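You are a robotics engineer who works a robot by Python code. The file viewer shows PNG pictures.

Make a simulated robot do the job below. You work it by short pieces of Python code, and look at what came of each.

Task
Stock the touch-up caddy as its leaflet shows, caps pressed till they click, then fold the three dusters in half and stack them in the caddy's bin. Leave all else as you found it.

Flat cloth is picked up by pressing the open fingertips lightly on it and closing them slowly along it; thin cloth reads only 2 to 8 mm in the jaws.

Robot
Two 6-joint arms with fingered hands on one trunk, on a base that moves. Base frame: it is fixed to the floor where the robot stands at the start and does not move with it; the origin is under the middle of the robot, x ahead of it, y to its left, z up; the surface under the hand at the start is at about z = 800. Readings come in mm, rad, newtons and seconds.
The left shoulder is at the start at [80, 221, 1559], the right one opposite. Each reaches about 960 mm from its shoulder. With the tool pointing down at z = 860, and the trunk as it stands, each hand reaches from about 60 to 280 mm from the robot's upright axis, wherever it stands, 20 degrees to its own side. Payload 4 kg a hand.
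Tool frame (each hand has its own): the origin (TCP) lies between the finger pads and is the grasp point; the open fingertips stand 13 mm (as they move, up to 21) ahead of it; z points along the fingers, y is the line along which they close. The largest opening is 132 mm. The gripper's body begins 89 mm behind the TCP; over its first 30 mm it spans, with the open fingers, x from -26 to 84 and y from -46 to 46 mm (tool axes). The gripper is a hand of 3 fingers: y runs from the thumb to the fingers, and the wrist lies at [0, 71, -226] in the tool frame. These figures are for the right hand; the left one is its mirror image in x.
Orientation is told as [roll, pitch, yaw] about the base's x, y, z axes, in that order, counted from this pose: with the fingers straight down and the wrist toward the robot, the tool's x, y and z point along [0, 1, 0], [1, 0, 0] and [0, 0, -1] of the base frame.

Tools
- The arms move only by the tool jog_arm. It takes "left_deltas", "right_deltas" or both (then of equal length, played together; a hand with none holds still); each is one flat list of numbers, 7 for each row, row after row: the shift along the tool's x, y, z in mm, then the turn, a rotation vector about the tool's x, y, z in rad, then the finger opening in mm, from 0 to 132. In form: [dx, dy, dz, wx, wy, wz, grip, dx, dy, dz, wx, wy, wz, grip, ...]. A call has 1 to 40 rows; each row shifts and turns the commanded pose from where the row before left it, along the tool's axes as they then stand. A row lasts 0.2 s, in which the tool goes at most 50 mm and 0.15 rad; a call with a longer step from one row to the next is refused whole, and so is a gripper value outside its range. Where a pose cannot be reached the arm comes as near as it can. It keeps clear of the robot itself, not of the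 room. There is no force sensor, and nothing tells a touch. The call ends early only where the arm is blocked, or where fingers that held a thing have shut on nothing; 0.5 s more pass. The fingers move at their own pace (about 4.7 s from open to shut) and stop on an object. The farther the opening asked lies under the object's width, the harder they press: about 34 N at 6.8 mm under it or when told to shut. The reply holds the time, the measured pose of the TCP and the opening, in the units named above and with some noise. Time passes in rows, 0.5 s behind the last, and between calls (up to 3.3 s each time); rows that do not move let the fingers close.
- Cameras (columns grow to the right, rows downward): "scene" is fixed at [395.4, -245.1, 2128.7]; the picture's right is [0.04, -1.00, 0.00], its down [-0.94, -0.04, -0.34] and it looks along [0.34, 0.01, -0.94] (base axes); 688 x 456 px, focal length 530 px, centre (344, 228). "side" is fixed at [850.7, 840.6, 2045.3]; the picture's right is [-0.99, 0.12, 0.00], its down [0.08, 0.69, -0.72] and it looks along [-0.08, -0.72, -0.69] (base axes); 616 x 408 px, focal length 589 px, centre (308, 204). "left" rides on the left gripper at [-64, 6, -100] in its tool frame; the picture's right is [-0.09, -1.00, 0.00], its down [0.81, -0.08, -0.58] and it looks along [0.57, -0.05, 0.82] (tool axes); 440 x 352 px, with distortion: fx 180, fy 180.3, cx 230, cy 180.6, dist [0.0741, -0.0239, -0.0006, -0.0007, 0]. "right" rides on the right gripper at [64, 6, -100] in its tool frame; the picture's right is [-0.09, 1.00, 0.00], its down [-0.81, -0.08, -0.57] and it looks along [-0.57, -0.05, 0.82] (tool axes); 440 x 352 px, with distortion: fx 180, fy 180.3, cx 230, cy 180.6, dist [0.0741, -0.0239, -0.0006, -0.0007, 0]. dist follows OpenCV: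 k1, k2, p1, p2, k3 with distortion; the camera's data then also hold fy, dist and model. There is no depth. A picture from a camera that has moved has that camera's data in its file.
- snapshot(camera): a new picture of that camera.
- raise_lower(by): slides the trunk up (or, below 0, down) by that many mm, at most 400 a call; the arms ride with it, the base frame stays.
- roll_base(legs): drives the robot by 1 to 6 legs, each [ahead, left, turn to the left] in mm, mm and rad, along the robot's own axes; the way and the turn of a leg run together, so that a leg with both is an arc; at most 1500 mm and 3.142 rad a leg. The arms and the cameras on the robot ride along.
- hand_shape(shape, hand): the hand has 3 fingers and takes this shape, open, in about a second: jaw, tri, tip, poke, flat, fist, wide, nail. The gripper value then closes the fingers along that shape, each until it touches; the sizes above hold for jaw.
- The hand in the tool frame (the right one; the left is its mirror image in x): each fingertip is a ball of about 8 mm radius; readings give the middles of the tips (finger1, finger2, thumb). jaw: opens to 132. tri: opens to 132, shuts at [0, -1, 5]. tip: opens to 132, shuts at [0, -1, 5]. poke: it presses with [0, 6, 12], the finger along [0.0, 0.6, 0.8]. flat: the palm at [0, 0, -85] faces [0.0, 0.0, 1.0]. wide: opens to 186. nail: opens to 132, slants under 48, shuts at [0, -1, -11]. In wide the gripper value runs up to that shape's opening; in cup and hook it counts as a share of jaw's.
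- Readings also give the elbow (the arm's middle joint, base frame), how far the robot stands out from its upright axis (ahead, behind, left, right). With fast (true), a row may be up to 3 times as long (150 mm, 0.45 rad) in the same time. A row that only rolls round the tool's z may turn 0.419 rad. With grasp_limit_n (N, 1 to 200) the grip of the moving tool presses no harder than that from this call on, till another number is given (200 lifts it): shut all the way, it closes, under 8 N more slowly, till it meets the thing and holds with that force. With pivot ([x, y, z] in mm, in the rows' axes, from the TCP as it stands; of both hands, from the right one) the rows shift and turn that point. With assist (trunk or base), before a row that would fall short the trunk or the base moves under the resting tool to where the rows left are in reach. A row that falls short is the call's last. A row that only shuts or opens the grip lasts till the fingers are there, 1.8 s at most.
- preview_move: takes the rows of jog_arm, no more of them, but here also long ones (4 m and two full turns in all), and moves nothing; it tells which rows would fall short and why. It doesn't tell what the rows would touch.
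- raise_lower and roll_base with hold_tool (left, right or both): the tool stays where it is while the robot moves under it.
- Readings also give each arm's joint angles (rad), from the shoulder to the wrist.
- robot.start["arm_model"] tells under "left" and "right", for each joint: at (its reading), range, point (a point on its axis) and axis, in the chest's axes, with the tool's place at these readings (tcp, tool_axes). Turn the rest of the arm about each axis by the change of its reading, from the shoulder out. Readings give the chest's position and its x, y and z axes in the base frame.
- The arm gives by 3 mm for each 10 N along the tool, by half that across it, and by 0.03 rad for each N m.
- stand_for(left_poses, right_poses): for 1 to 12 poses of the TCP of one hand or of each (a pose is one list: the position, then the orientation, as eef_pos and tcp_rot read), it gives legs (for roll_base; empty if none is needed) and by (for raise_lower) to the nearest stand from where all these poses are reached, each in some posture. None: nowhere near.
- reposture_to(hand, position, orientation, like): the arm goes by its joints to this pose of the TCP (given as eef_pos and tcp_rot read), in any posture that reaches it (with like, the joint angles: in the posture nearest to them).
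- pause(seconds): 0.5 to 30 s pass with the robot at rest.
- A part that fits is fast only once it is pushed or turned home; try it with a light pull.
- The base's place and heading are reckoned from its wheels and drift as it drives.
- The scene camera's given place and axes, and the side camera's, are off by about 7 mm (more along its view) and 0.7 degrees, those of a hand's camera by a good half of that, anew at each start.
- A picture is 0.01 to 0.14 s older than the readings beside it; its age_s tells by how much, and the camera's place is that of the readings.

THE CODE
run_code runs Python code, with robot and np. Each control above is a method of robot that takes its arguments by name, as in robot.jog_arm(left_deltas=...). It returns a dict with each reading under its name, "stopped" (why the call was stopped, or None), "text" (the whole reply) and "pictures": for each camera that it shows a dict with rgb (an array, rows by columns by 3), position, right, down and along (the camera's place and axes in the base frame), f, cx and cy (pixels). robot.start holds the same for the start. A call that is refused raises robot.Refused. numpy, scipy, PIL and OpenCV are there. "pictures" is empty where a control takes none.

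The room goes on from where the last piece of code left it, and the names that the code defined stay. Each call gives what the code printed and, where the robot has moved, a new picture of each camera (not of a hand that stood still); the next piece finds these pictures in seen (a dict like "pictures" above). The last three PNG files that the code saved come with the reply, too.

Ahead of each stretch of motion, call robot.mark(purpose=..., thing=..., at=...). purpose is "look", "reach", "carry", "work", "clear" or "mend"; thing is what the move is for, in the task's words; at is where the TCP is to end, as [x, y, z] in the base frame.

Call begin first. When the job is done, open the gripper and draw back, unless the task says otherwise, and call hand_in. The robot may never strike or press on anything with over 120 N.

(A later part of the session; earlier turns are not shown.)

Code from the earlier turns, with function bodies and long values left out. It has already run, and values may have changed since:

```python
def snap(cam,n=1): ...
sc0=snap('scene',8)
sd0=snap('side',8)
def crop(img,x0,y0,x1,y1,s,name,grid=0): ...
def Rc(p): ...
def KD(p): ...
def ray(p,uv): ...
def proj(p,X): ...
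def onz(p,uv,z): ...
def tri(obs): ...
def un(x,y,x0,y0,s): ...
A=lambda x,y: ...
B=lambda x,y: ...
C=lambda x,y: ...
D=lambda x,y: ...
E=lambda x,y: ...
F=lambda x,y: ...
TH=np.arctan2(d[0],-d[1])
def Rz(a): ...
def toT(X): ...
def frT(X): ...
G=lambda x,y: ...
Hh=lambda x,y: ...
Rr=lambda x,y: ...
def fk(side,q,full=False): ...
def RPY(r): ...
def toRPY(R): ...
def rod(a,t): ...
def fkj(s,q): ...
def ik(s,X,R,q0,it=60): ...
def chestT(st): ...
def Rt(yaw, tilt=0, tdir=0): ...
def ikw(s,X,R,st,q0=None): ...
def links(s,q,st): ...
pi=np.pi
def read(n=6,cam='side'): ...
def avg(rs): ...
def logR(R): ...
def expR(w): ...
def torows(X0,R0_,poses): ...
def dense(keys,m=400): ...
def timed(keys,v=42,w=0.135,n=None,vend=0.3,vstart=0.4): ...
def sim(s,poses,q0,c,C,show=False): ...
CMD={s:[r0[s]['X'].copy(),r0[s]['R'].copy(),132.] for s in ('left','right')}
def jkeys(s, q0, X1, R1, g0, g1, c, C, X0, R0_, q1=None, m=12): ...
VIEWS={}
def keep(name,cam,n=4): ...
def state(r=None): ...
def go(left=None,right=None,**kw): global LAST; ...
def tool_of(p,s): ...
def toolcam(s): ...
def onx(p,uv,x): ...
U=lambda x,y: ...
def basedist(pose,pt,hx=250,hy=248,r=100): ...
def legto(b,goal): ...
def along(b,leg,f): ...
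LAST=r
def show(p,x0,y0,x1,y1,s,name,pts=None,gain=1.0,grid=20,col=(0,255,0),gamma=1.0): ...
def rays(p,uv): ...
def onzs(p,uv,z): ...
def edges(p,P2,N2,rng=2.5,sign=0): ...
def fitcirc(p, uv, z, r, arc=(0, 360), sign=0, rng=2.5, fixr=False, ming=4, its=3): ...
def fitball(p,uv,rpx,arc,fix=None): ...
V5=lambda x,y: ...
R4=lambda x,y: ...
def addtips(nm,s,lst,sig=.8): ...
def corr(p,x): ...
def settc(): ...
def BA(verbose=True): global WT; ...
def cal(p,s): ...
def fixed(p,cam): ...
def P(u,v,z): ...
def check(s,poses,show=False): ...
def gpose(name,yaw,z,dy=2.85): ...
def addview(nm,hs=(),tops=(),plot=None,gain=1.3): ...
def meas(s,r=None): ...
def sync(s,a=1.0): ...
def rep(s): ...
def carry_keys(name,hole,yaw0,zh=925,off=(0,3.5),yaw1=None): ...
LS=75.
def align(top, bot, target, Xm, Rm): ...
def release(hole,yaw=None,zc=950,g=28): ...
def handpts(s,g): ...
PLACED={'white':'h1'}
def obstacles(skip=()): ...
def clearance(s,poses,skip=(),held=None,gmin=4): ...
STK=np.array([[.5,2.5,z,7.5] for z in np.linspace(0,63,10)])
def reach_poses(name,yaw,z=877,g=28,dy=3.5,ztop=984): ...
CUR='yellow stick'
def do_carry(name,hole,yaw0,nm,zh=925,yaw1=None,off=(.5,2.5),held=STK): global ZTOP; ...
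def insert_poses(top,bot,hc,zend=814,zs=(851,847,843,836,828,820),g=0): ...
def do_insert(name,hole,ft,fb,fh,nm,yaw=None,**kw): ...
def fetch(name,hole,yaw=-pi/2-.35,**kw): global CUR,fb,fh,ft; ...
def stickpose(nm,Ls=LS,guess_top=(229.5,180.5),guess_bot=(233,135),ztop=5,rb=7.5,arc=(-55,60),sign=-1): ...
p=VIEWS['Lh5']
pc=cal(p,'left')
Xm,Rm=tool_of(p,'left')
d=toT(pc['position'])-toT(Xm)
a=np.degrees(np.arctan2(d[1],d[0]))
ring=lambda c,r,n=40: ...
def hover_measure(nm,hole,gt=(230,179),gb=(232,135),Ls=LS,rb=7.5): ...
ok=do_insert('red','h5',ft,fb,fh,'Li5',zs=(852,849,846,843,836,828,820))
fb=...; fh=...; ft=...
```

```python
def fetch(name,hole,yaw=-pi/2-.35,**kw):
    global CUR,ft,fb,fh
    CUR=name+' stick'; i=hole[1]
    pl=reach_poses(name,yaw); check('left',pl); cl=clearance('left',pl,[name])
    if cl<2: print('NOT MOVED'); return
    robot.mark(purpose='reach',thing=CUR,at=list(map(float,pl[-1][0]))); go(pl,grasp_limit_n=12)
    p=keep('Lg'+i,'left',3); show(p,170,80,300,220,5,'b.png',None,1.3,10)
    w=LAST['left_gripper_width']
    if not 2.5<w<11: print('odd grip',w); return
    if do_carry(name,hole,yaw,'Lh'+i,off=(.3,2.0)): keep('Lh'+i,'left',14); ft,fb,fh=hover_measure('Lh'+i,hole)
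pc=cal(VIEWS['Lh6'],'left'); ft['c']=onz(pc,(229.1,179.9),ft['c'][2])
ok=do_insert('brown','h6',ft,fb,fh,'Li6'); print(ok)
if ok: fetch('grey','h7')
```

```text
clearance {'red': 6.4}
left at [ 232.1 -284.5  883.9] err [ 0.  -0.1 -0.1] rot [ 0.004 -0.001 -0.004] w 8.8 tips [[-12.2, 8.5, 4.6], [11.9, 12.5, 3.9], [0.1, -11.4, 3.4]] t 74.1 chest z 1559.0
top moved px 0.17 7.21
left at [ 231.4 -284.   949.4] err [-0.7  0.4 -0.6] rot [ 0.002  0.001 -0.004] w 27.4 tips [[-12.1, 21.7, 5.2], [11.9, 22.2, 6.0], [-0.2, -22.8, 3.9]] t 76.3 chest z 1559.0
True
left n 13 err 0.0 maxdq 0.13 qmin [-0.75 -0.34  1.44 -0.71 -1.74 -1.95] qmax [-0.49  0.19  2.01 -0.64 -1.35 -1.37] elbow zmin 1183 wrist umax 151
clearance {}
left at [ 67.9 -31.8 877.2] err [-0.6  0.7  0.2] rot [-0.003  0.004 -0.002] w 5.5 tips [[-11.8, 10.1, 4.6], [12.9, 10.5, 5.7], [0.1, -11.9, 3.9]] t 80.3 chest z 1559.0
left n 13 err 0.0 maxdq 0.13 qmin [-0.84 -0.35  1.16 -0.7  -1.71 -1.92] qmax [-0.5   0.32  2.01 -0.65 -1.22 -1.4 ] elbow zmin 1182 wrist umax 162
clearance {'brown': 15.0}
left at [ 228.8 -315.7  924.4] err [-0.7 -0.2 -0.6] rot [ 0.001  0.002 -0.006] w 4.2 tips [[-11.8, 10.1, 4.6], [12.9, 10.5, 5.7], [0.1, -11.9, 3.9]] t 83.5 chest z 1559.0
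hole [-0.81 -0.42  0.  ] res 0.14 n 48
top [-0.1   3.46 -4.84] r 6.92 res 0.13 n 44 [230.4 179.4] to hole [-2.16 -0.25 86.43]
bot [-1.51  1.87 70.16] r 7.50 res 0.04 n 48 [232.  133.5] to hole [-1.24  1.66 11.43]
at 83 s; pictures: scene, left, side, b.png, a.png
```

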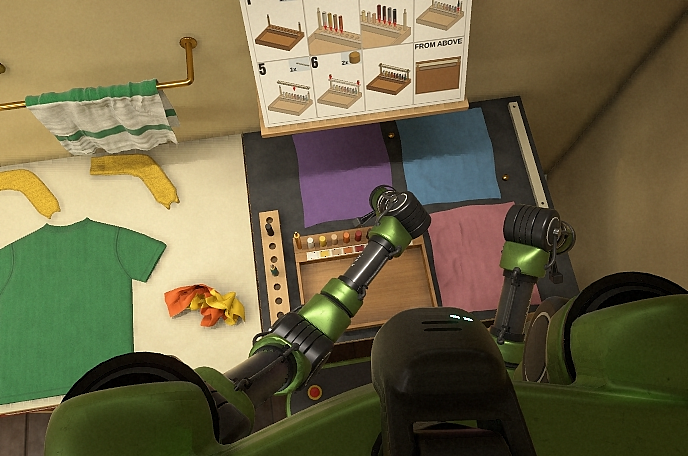

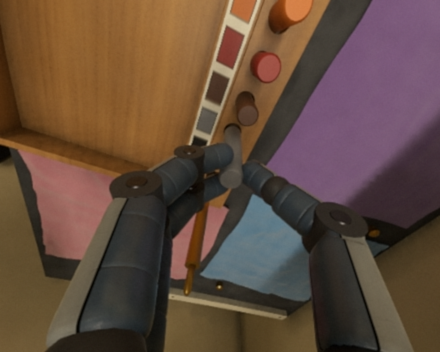

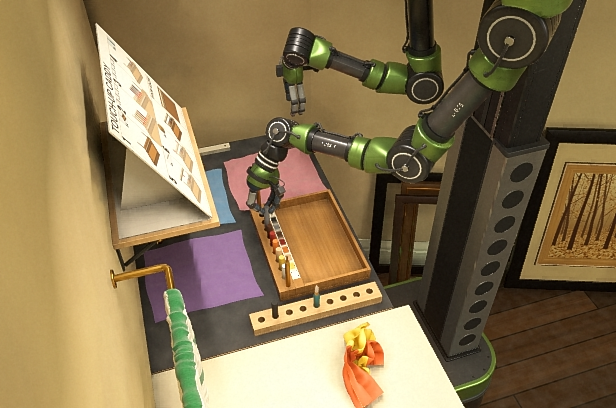

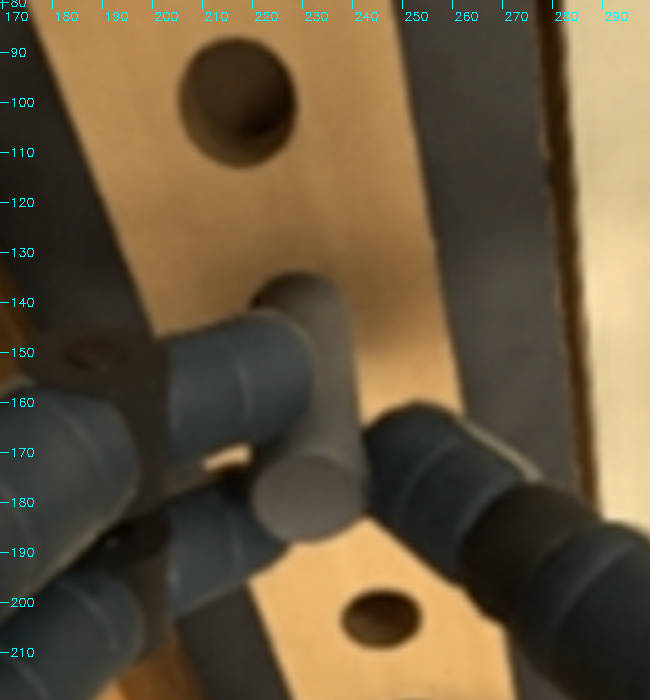

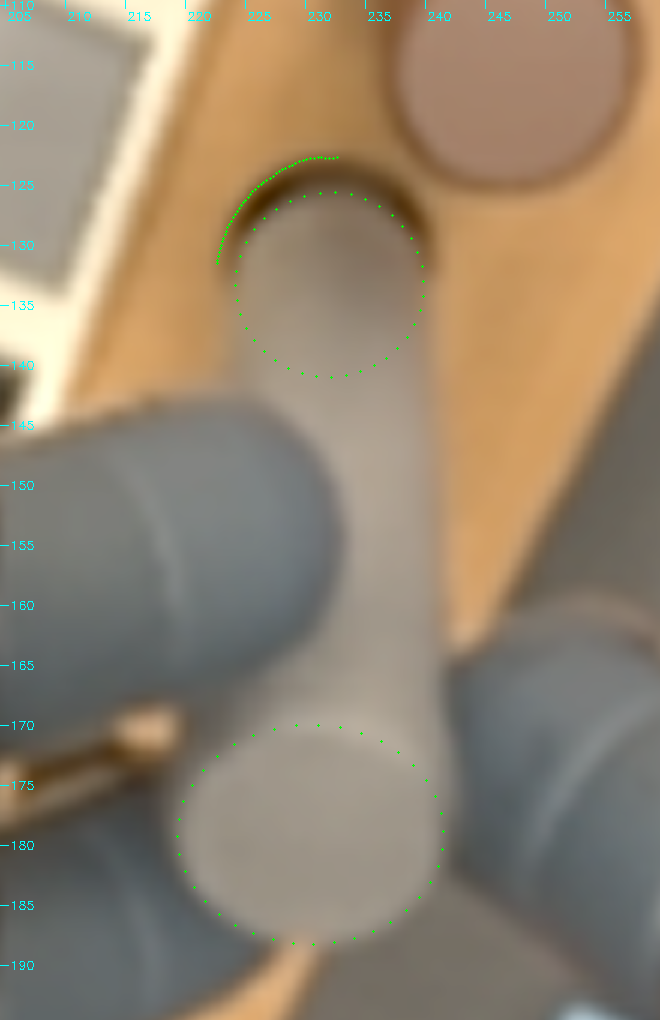

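```python
fh['res']=.05
ok=do_insert('grey','h7',ft,fb,fh,'Li7'); print(ok)
if ok: fetch('black','h8')
```

```text
clearance {'brown': 8.0}
left at [ 230.8 -315.8  884.4] err [-0.2 -0.1 -0.3] rot [0.001 0.004 0.001] w 4.4 tips [[-11.8, 10.1, 4.6], [12.9, 10.5, 5.7], [0.1, -11.9, 3.9]] t 85.3 chest z 1559.0
top moved px 0.84 7.38
left at [ 230.4 -315.4  949.5] err [-0.6  0.3 -0.5] rot [0.001 0.004 0.001] w 27.9 tips [[-12.0, 21.6, 5.5], [11.8, 23.0, 4.8], [-0.5, -22.2, 4.9]] t 87.5 chest z 1559.0
True
left n 13 err 0.0 maxdq 0.12 qmin [-0.77  0.18  1.15 -0.71 -1.59 -1.91] qmax [-0.27  0.28  1.53 -0.65 -1.33 -1.51] elbow zmin 1197 wrist umax 260
clearance {}
left at [283.8 -33.5 876.5] err [-0.1  0.2 -0.5] rot [ 0.001  0.004 -0.003] w 5.3 tips [[-12.1, 10.4, 5.3], [11.2, 10.8, 5.7], [1.0, -11.1, 3.9]] t 91.8 chest z 1559.0
left n 13 err 0.0 maxdq 0.13 qmin [-0.85  0.18  1.06 -0.7  -1.53 -1.88] qmax [-0.27  0.39  1.49 -0.66 -1.21 -1.55] elbow zmin 1198 wrist umax 260
clearance {'grey': 14.6}
left at [ 228.8 -345.7  924.2] err [-0.6 -0.3 -0.8] rot [ 0.001  0.003 -0.002] w 5.9 tips [[-12.1, 10.4, 5.3], [11.2, 10.8, 5.7], [-0.6, -11.7, 4.1]] t 95.0 chest z 1559.0
hole [-0.8  -0.33  0.  ] res 0.07 n 48
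top [-0.28  3.59 -5.15] r 7.47 res 0.32 n 44 [230.5 179.5] to hole [-2.25 -0.22 86.54]
bot [-1.19  1.8  69.85] r 7.50 res 0.09 n 48 [232.2 134. ] to hole [-0.99  1.28 11.54]
at 95 s; pictures: scene, left, side, b.png, a.png
```

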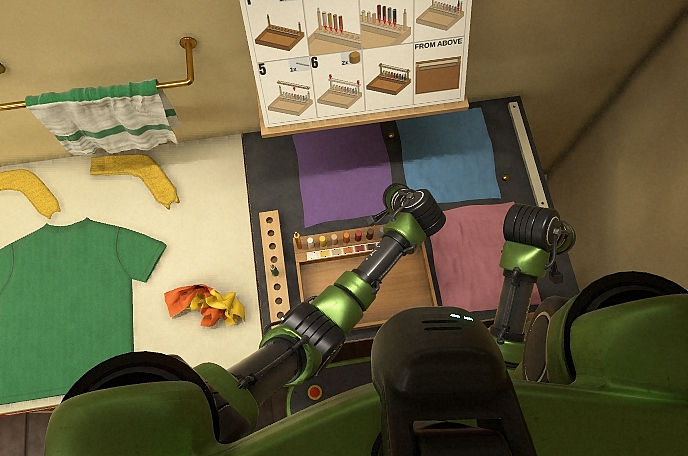

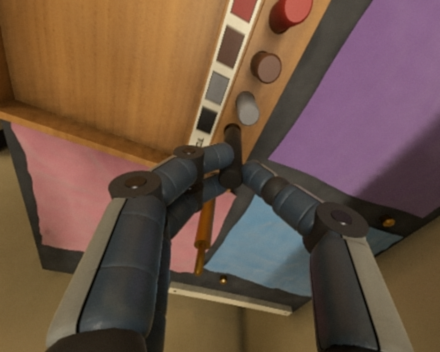

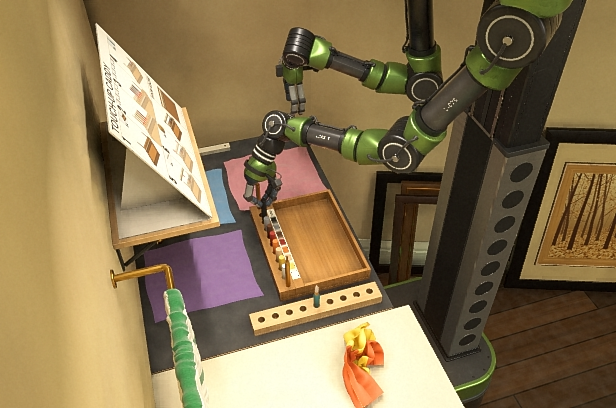

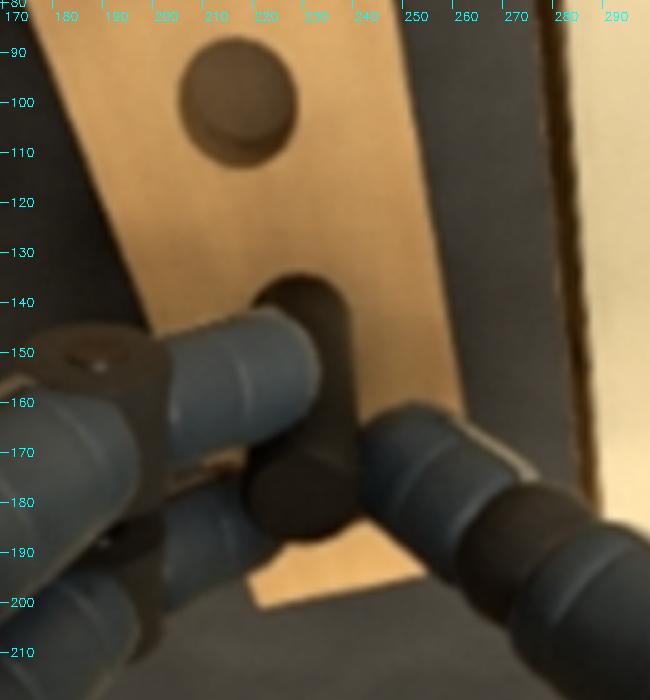

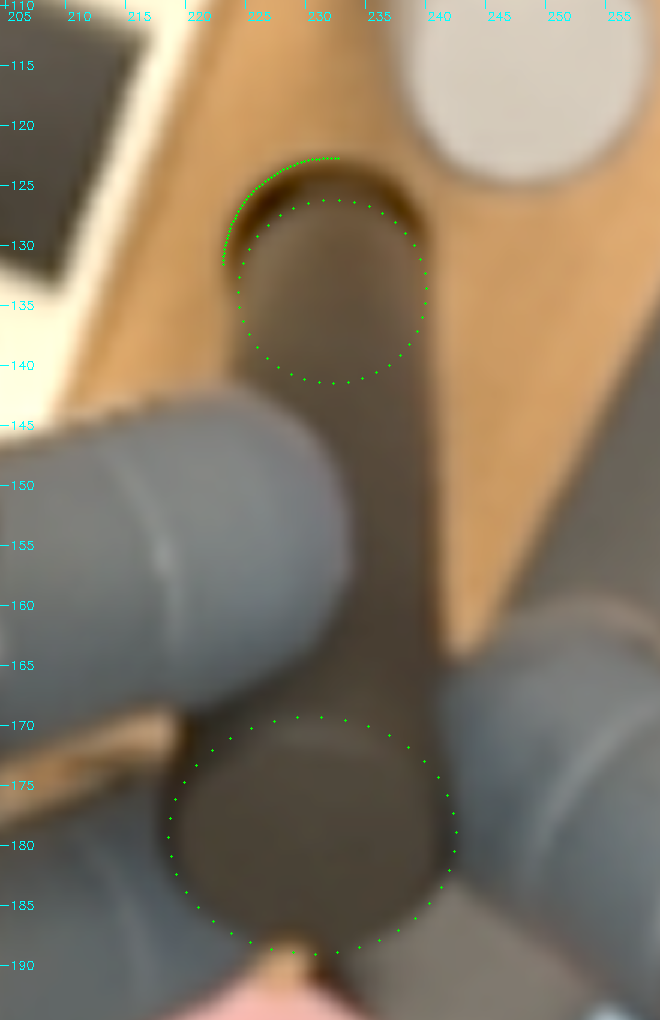

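```python
pc=cal(VIEWS['Lh8'],'left'); ft['c']=onz(pc,(229.7,179.2),ft['c'][2])
ok=do_insert('black','h8',ft,fb,fh,'Li8'); print(ok)
keep('Lc8','left',6)
q=keep('sd','side',10); qc=fixed(q,'side')
zs=[825,840,850,860,870,880,890,904]
show(q,305,278,330,312,24,'a.png',proj(qc,frT(np.array([[*WT['brush'][:2],z] for z in zs]))),1,5)
p=VIEWS['Lg6']; pc=cal(p,'left')
show(p,215,175,275,255,10,'c.png',proj(pc,frT(np.array([[*WT['brush'][:2],z] for z in zs]))),1.5,5);
print(WT['brush'],WT['brown'],WT['white'])
```

```text
clearance {'grey': 7.7}
left at [ 230.7 -345.6  884. ] err [-0.8  0.  -0.6] rot [ 0.001  0.003 -0.   ] w 5.9 tips [[-12.1, 10.4, 5.3], [11.2, 10.8, 5.7], [-0.6, -11.7, 4.1]] t 96.8 chest z 1559.0
top moved px 0.97 7.45
left at [ 230.5 -345.6  949.3] err [-1.   0.  -0.7] rot [-0.003  0.003 -0.   ] w 28.5 tips [[-12.0, 22.4, 5.0], [12.8, 22.0, 5.2], [-0.4, -23.3, 4.2]] t 99.1 chest z 1559.0
True
[174.577 -36.321 903.486] [139.333 -36.153 881.961] [210.766 -36.063 881.955]
at 99 s; pictures: scene, left, side, b.png, a.png, c.png
```

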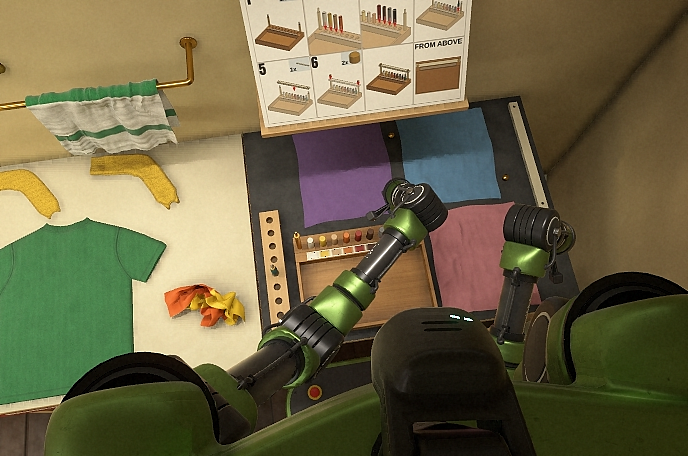

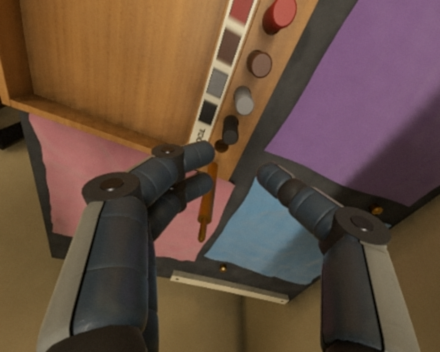

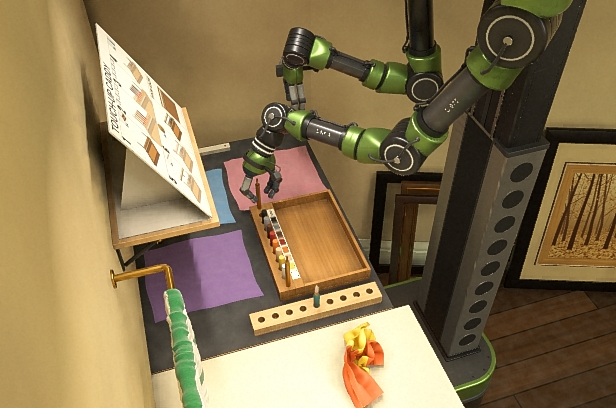

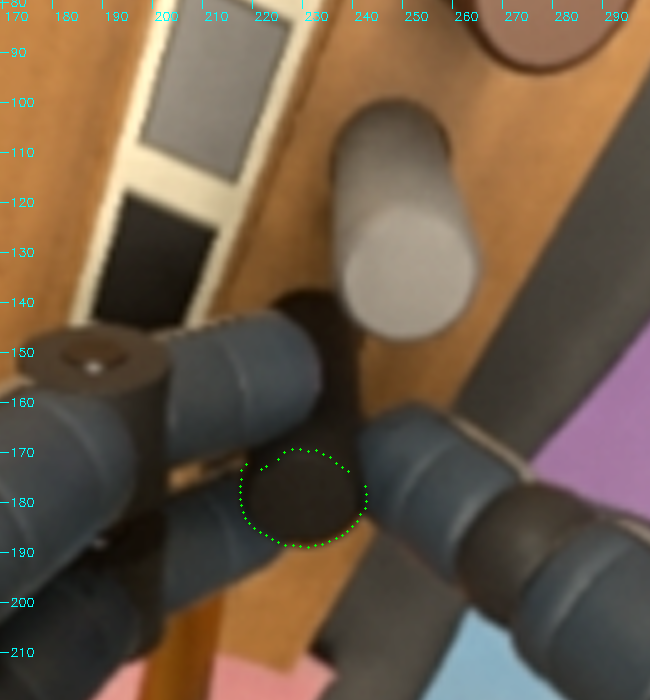

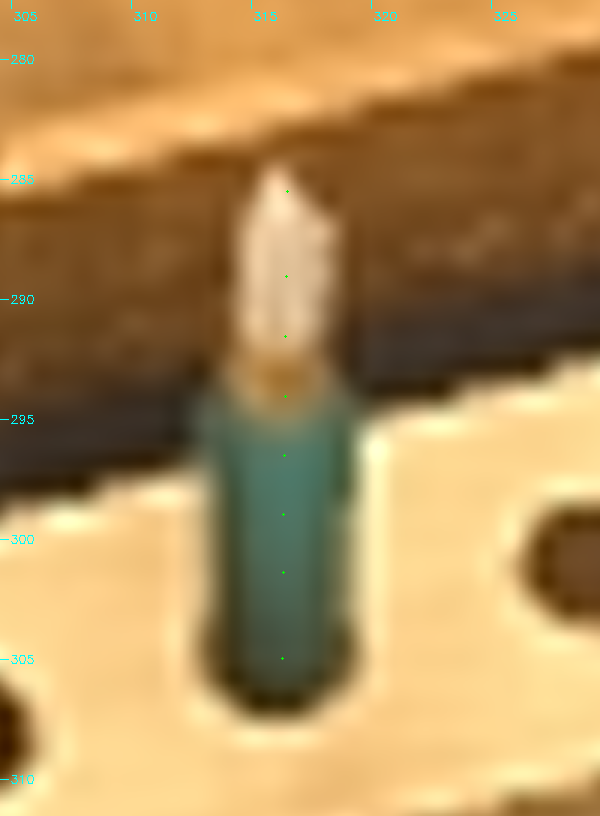

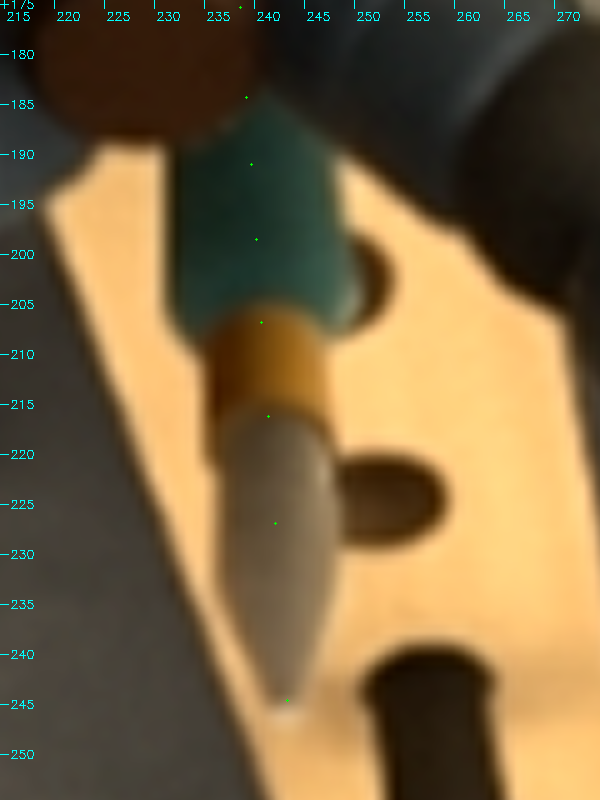

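```python
sv=list(CMD['left'])
for dy in (-.2,-.1,0,.05,.1,.15,.2,.3):
    R=Rt(-pi+dy); X=frT((*WT['h9'][:2],876))-R[:,1]*3.3; CMD['left']=[X+[0,0,1],R,4]
    print(dy,end=' '); clearance('left',[(X,R,4),(X,R,24),(X+[0,0,50],R,24)],['brush'])
CMD['left']=sv
```

```text
-0.2 clearance {'postR': 7.8, 'pinR': 5.0, 'black': 2.0}
-0.1 clearance {'postR': 6.6, 'pinR': 4.9, 'black': 2.9}
0 clearance {'postR': 5.4, 'pinR': 5.4, 'black': 3.9}
0.05 clearance {'postR': 4.9, 'pinR': 5.8, 'black': 4.5}
0.1 clearance {'postR': 4.4, 'pinR': 5.4, 'black': 5.1}
0.15 clearance {'postR': 3.9, 'pinR': 5.0, 'black': 5.7}
0.2 clearance {'postR': 3.5, 'pinR': 4.7, 'black': 6.4}
0.3 clearance {'postR': 2.5, 'pinR': 4.5, 'black': 7.7}
at 99 s; pictures: none, as the robot has not moved
```

```python
CMD['left'][0]=CMD['left'][0]+Rz(TH)@np.array([-.4,.1,-.3])
CUR='touch-up tool'; WT['brush'][:2]=[174.9,-36.2]
yaw=-pi/2-.6; Y9=-pi+.12
pl=reach_poses('brush',yaw,z=867); check('left',pl); cl=clearance('left',pl,['brush'])
if cl>2:
    robot.mark(purpose='reach',thing=CUR,at=list(map(float,pl[-1][0]))); go(pl,grasp_limit_n=12)
    p=keep('Lg9','left',4); show(p,170,100,300,250,5,'b.png',None,1.3,10)
    w=LAST['left_gripper_width']; zg=.5*(meas('left')[0][2]+CMD['left'][0][2])
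    if 2.5<w<11:
        if do_carry('brush','h9',yaw,'Lh9',zh=915,yaw1=Y9,off=(.0,2.0),held=STK[:9]):
            p=keep('Lh9','left',14); show(p,200,110,270,240,8,'a.png',None,1.5,5,gamma=.8)
```

```text
left n 14 err 0.0 maxdq 0.13 qmin [-0.82 -0.13  1.26 -0.7  -1.56 -1.88] qmax [-0.34  0.32  1.83 -0.66 -1.29 -1.67] elbow zmin 1183 wrist umax 160
clearance {}
left at [177.  -32.8 866.9] err [ 0.1  0.5 -0.1] rot [-0.002  0.004 -0.003] w 7.5 tips [[-12.1, 9.9, 5.0], [13.2, 11.6, 4.9], [-0.6, -10.6, 3.7]] t 103.7 chest z 1559.0
left n 14 err 0.0 maxdq 0.15 qmin [-0.89 -0.13  0.94 -0.69 -1.51 -1.99] qmax [-0.35  0.45  1.87 -0.63 -1.07 -1.7 ] elbow zmin 1182 wrist umax 159
clearance {'postR': 4.5, 'pinR': 8.4}
left at [ 229.5 -377.   915.2] err [ 0.1 -0.9  0.2] rot [ 0.004  0.005 -0.004] w 7.5 tips [[-12.1, 9.9, 5.0], [13.2, 11.6, 4.9], [-0.6, -10.6, 3.7]] t 107.0 chest z 1559.0
at 107 s; pictures: scene, left, side, b.png, a.png
```

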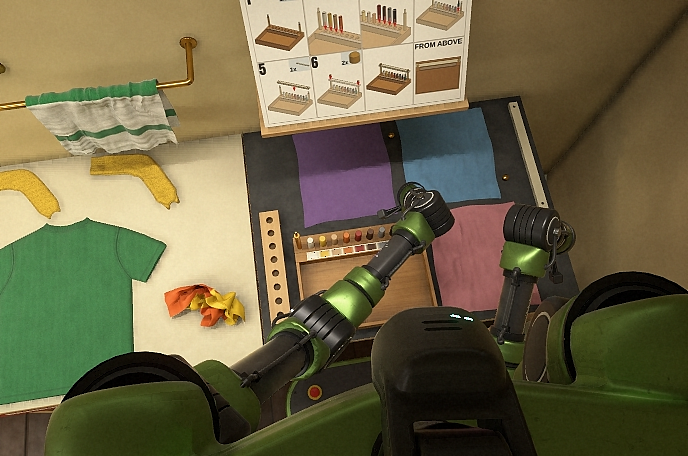

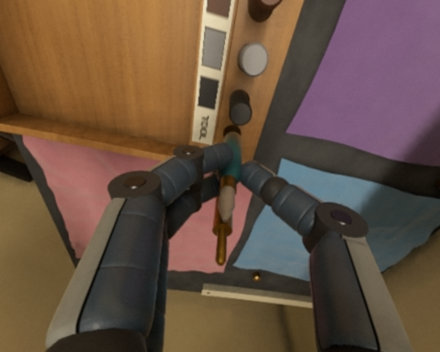

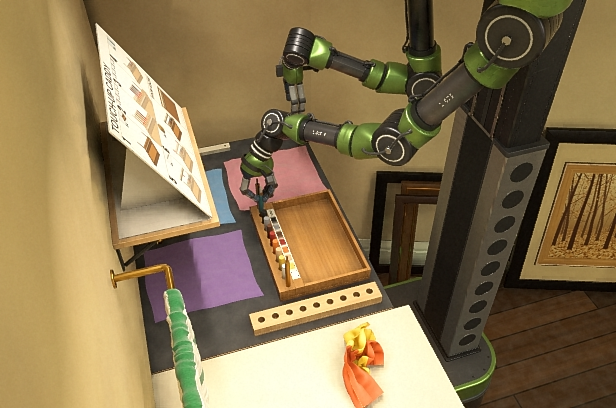

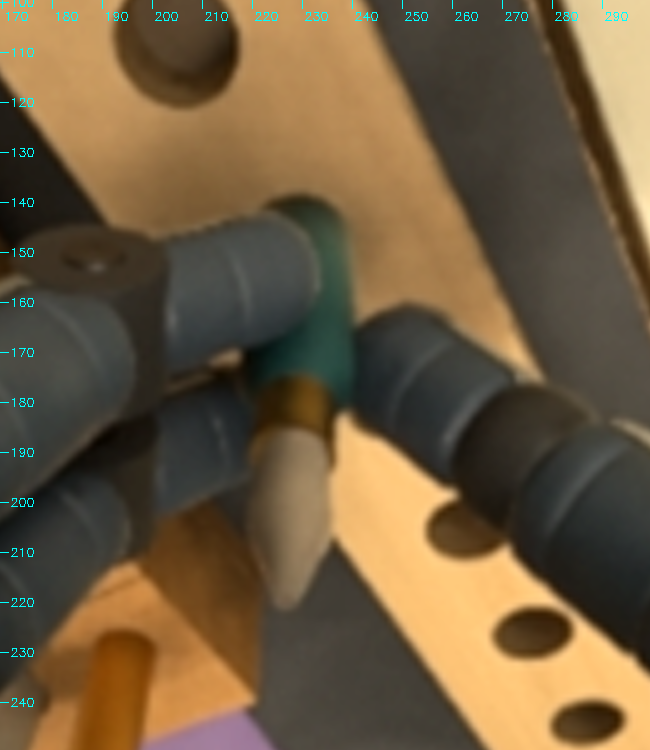

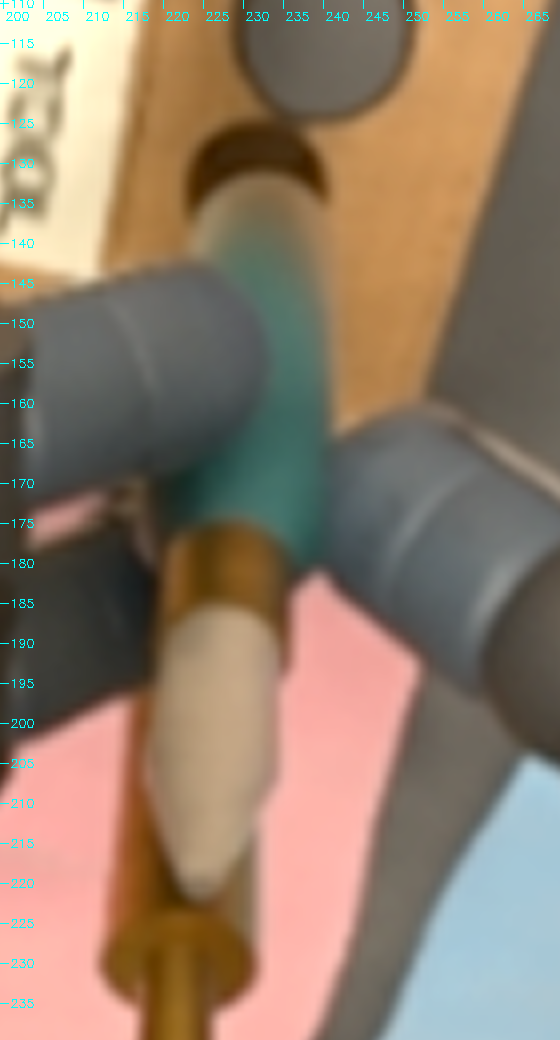

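```python
p=VIEWS['Lh9']; pc=cal(p,'left'); Xm,Rm=tool_of(p,'left'); d=toT(pc['position'])-toT(Xm); a=np.degrees(np.arctan2(d[1],d[0]))
fb=fitcirc(pc,(232.5,138.8),Xm[2]-(zg-807),7.5,arc=(a-60,a+65),fixr=True,rng=1.5,sign=-1)
fh=fitcirc(pc,proj(pc,frT(WT['h9'])),WT['h9'][2],8.5,arc=(a-5,a+90),sign=1,fixr=True,rng=1.5)
tip=onz(pc,(224.8,219.8),Xm[2]+36.5)
g=VIEWS['Lg9']; Xg,Rg=tool_of(g,'left'); tip0=onz(cal(g,'left'),(226.8,218.8),Xg[2]+36.5)
print('tip',Rm.T@(tip-Xm),'in rack',Rg.T@(tip0-Xg),toT(tip0),'bot',Rm.T@(fb['c']-Xm),fb['res'],toT(fb['c'])-WT['h9'],'hole',toT(fh['c'])-WT['h9'],fh['res'])
show(p,200,110,270,240,8,'a.png',np.vstack([fh['E'],proj(pc,ring(fb['c'],7.5))]),1.5,5,gamma=.8)
hc=frT(WT['h9']); hc=hc+.85*(fh['c']-hc)
pl=insert_poses(tip,fb['c'],hc,zend=816,zs=(851,847,843,836,828,821)); cl=clearance('left',pl+[(pl[-1][0],pl[-1][1],24)],['brush'])
```

```text
tip [  1.955   6.374 -36.485] in rack [  1.262   4.839 -36.484] [175.429 -37.445 903.4  ] bot [-0.169  1.807 59.959] 0.09104360464905518 [ 0.036 -0.439 12.429] hole [-0.832  0.068  0.   ] 0.020091901837161415
clearance {'postR': 4.9, 'pinR': 8.0, 'black': 3.4}
at 107 s; pictures: a.png
```

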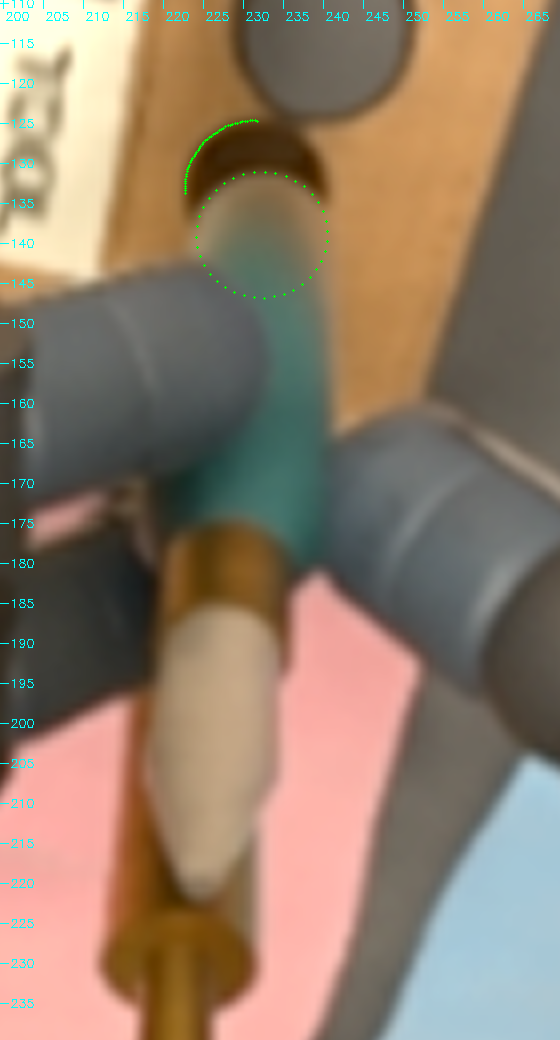

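```python
tip=Xm+Rm@np.array([1.3,6.2,-36.5])
pl=insert_poses(tip,fb['c'],hc,zend=816,zs=(851,847,843,836,828,821)); go(pl)
p=keep('Li9','left',5); show(p,190,110,280,260,6,'a.png',np.array([[224.8,219.8]]),1.5,10,gamma=.8);
```

```text
left at [ 230.8 -374.   875.4] err [-0.1  0.1 -0.2] rot [ 0.001  0.003 -0.004] w 7.5 tips [[-12.1, 9.9, 5.0], [13.2, 11.6, 4.9], [-0.6, -10.6, 3.7]] t 108.8 chest z 1559.0
at 109 s; pictures: scene, left, side, a.png
```

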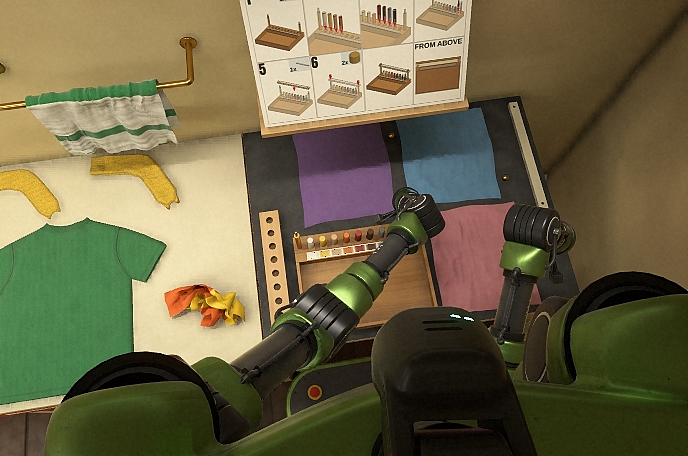

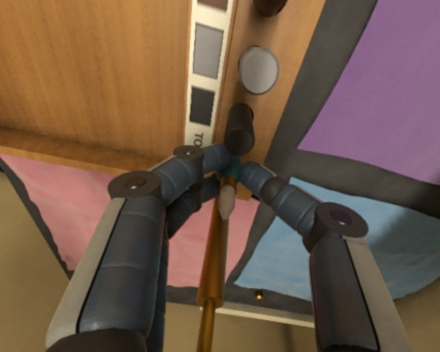

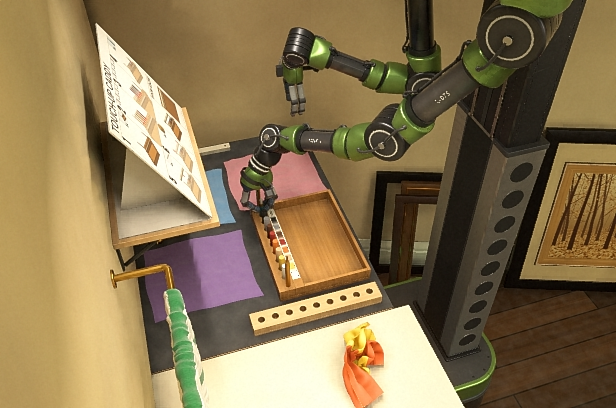

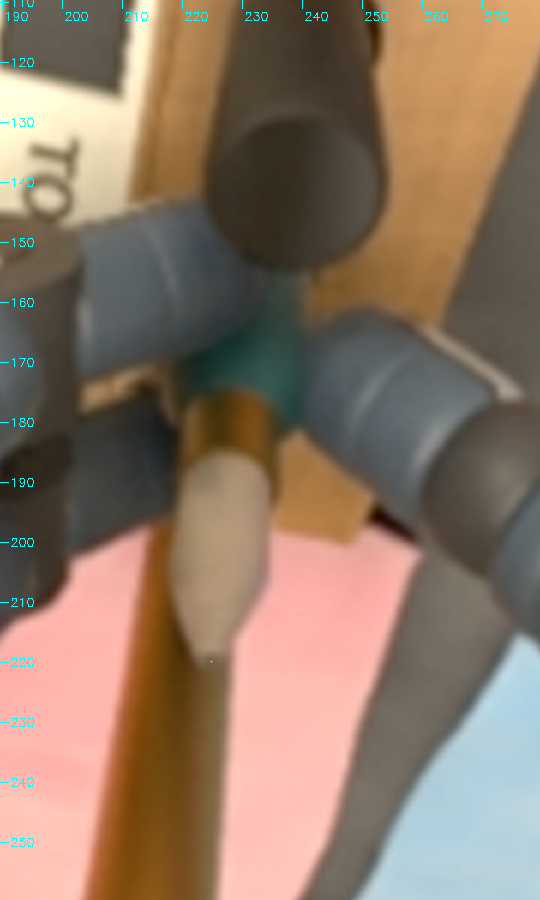

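```python
PLACED['brush']='h9'
X0,R0_,_=CMD['left']; g=24
pl=[(X0,R0_,g)]+timed([(X0,R0_,g),(X0+[0,0,45],R0_,g),(X0+[0,0,100],Rt(-pi+.15),g)],vend=.6)
cl=clearance('left',pl,['brush'])
robot.mark(purpose='clear',thing=CUR,at=list(map(float,pl[-1][0]))); go(pl)
p=keep('Lc9','left',6); show(p,160,40,320,240,5,'a.png',None,1.3,10)
st_=state(); print(toT(st_['chest']),st_['base'])
def stand(z,base=None):
    b_=st_['base'] if base is None else base; return (b_[0]-5,b_[1],b_[2],z)
for z in (1290,1330):
  for nm,s,pp,yaw in [('wait','right',(230,-730,960),pi/2),('bar','right',(407,-764,816),pi/2),('place','right',(228,-256,975),pi),('cap2','right',(348,-687,816),pi/2+.5),('cap1','right',(525,-402,816),pi-.5),('pinL','right',(228,-106,965),pi),('pinR','right',(228,-406,965),pi-.4),('park','left',(228,50,955),-pi+.35)]:
    for q in ikw(s,frT(pp),Rt(yaw),stand(z)):
        if q[5]<0: print(z,nm,q.round(2),'elbow',toT(links(s,q,stand(z))[3]).round(0))
print('rail',toT(tri([(fixed(sc0,'scene'),(190,82)),(fixed(sd0,'side'),(166,266))])[0]))
```

```text
clearance {'postR': 6.0, 'pinR': 7.2, 'black': 4.3}
left at [ 230.3 -374.1  975.2] err [-0.7  0.  -0.4] rot [0.001 0.005 0.001] w 25.0 tips [[-11.6, 20.3, 5.1], [11.9, 19.8, 5.0], [0.4, -20.5, 3.7]] t 111.2 chest z 1559.0
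[-252.181 -202.531 1559.   ] [ 323.6   -290.5      0.196]
1290 wait [ 0.54  0.47  0.    1.89 -0.62 -1.88 -2.45] elbow [  -0. -521.  971.]
1290 bar [ 0.45  0.82  0.    0.8  -0.64 -1.33 -1.95] elbow [  97. -546. 1061.]
1290 place [-0.45  0.29  0.    2.25 -0.3  -1.88 -2.88] elbow [ -45. -354.  940.]
1290 cap2 [ 0.41  0.44  0.    1.46 -0.42 -1.34 -2.5 ] elbow [   5. -493.  966.]
1290 cap1 [-0.07  0.8   0.    0.84 -0.41 -1.07 -2.47] elbow [ 120. -394. 1055.]
1290 pinL [-0.75  0.44  0.    1.95 -0.47 -1.82 -2.64] elbow [ -32. -284.  965.]
1290 pinR [-0.11  0.21  0.    2.33 -0.34 -1.89 -2.85] elbow [ -60. -404.  929.]
1290 park [-0.    0.18  0.    2.33 -0.23 -1.84 -2.93] elbow [-70.  25. 926.]
1330 wait [ 0.54  0.4   0.    1.85 -0.6  -1.8  -2.39] elbow [ -18. -510.  999.]
1330 bar [ 0.45  0.85  0.    0.63 -0.67 -1.22 -1.86] elbow [ 102. -548. 1110.]
1330 place [-0.45  0.21  0.    2.21 -0.29 -1.77 -2.84] elbow [ -72. -367.  969.]
1330 cap2 [ 0.41  0.42  0.    1.37 -0.43 -1.24 -2.45] elbow [  -0. -491. 1003.]
1330 cap1 [-0.07  0.82  0.    0.68 -0.45 -0.94 -2.41] elbow [ 125. -394. 1101.]
1330 pinL [-0.75  0.37  0.    1.92 -0.46 -1.73 -2.59] elbow [ -48. -299.  993.]
1330 pinR [-0.11  0.12  0.    2.29 -0.33 -1.77 -2.8 ] elbow [ -91. -407.  961.]
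1330 park [-0.    0.1   0.    2.28 -0.22 -1.71 -2.9 ] elbow [-101.   25.  959.]
rail [ 502.331   54.664 1200.815]
at 111 s; pictures: scene, left, side, a.png
```

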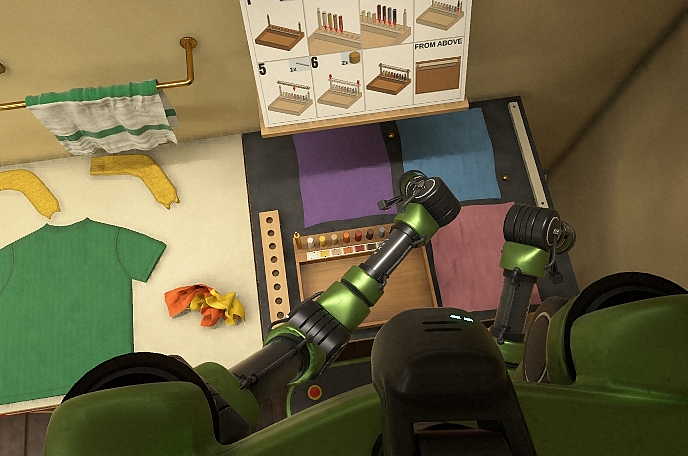

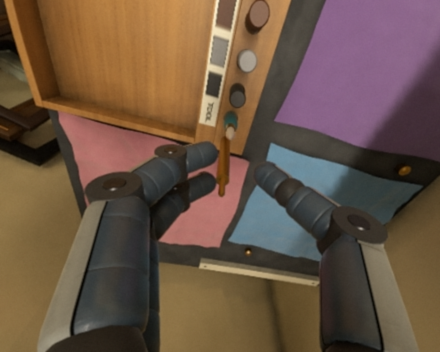

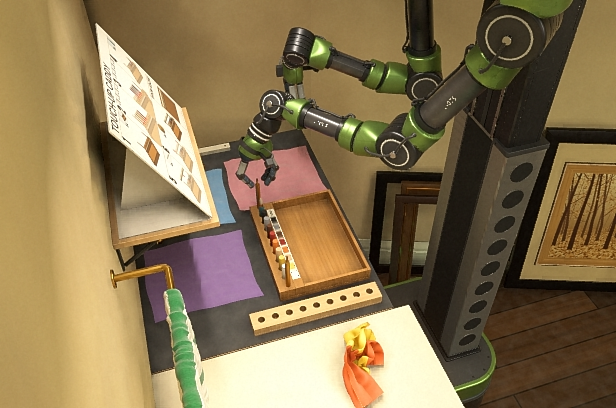

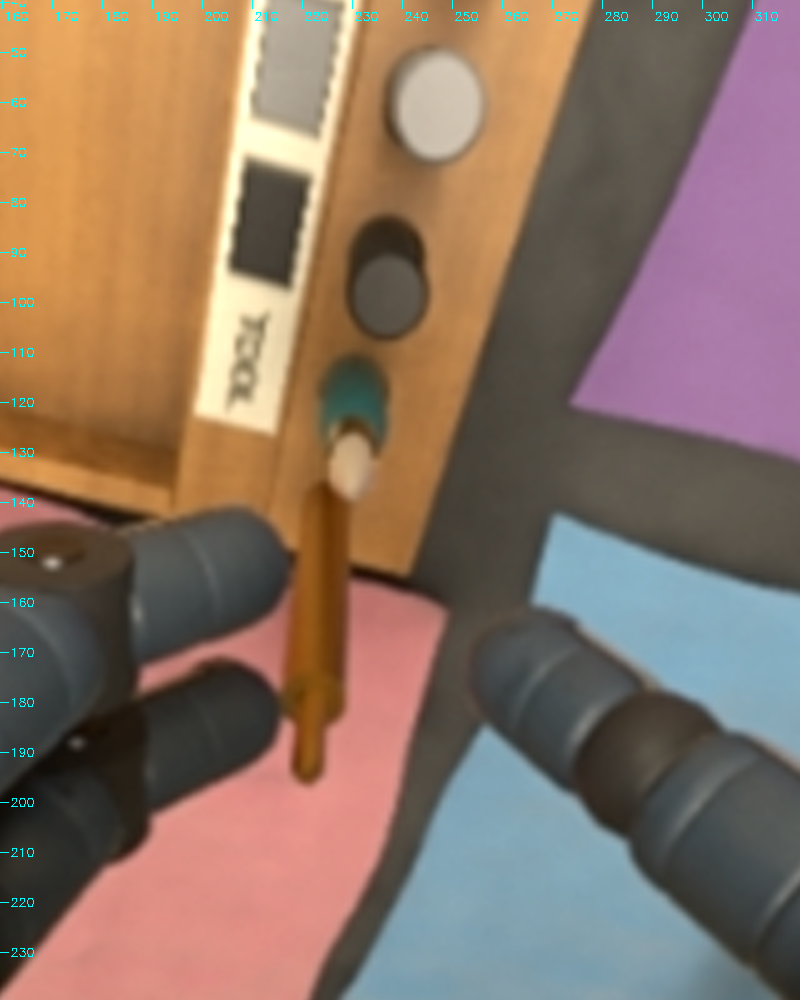

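```python
sync('right'); CUR='bar'
X0,R0_,g=CMD['left']
kl=[(X0,R0_,24),(P(229,-250,988),Rt(-pi+.25),28),(P(228,-90,988),Rt(-pi+.38),34),(P(228,55,962),Rt(-pi+.45),40)]
kr=[tuple(CMD['right']),(P(265,-750,955),Rt(pi/2),50)]
pl=timed(kl,v=48); prr=timed(kr,n=len(pl)); check('left',pl); check('right',prr); clearance('left',pl)
robot.mark(purpose='reach',thing=CUR,at=list(map(float,P(407,-764,816))))
go(pl,prr)
keep('L8','left',6); keep('R3','right',8)
r=robot.raise_lower(by=-229,hold_tool='both'); LAST=r; print(r['stopped'],r['text'])
for s in('left','right'): rep(s)
keep('L9','left',6); p=keep('R4','right',8); pc=cal(p,'right')
show(p,100,60,400,300,4.5,'a.png',proj(pc,frT(np.array([WT[k] for k in ('barh1','barh2','cap1','cap2','pinkBR','bluFR')]))),1.1);
```

```text
left n 11 err 0.0 maxdq 0.13 qmin [-0.85 -0.11  1.28 -0.6  -1.32 -2.64] qmax [ 0.01  0.35  1.84 -0.31 -1.07 -2.05] elbow zmin 1183 wrist umax 164
right n 11 err 0.0 maxdq 0.12 qmin [ 0.4  -0.26  1.19 -0.63 -1.6  -2.11] qmax [ 0.53  0.36  2.19 -0.61 -1.23 -1.98] elbow zmin 1182 wrist umax 265
clearance {}
left at [228.3  54.5 962. ] err [ 0.3 -0.5  0. ] rot [ 0.001  0.003 -0.004] w 38.5 tips [[-12.3, 28.6, 5.9], [12.0, 28.3, 6.5], [-0.5, -28.5, 4.2]] t 114.4 chest z 1559.0
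right at [ 265.4 -749.3  955.1] err [0.4 0.7 0.1] rot [-0.002 -0.002  0.002] w 51.1 tips [[12.4, 32.4, 5.1], [-11.6, 32.8, 4.8], [0.3, -34.6, 4.4]] t 114.4 chest z 1559.0
None time: 118.5
left_eef_pos: [750.0, 49.6, 962.4]
left_tcp_rot: [-0.002, -0.002, -2.503]
left_gripper_width: 38.5
left_shape: jaw
left_fingertips: [[-12.3, 28.6, 5.9], [12.0, 28.3, 6.5], [-0.5, -28.5, 4.2]]
left_joint angles: [0.01, 0.11, 0.0, 2.292, -0.278, -1.742, -2.85]
left_elbow: [437.0, -45.0, 962.0]
right_eef_pos: [940.6, -732.2, 955.7]
right_tcp_rot: [-0.002, 0.002, 1.766]
right_gripper_width: 51.2
right_shape: jaw
right_fingertips: [[12.4, 32.4, 5.1], [-11.6, 32.8, 4.8], [0.3, -34.6, 4.4]]
right_joint angles: [0.534, 0.475, 0.0, 1.716, -0.597, -1.747, -2.346]
right_elbow: [640.0, -563.0, 1015.0]
trunk travel left (down, up): [-583.0, 257.0]
robot x, y, heading: [323.6, -290.5, 0.196]
stands out: [570.0, 290.0, 340.0, 620.0]
chest position: [328.0, -294.0, 1330.9]
chest axes: [[0.9809, 0.1946, -0.0023], [-0.1946, 0.9809, 0.0007], [0.0024, -0.0003, 1.0]]
 meas [228.74  54.79 962.4 ] err [ 0.74 -0.21  0.4 ] [ 0.001  0.003 -0.004]
 meas [ 266.   -749.05  955.7 ] err [1.   0.95 0.7 ] [-0.002 -0.002  0.002]
at 119 s; pictures: scene, right, left, side, a.png
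```

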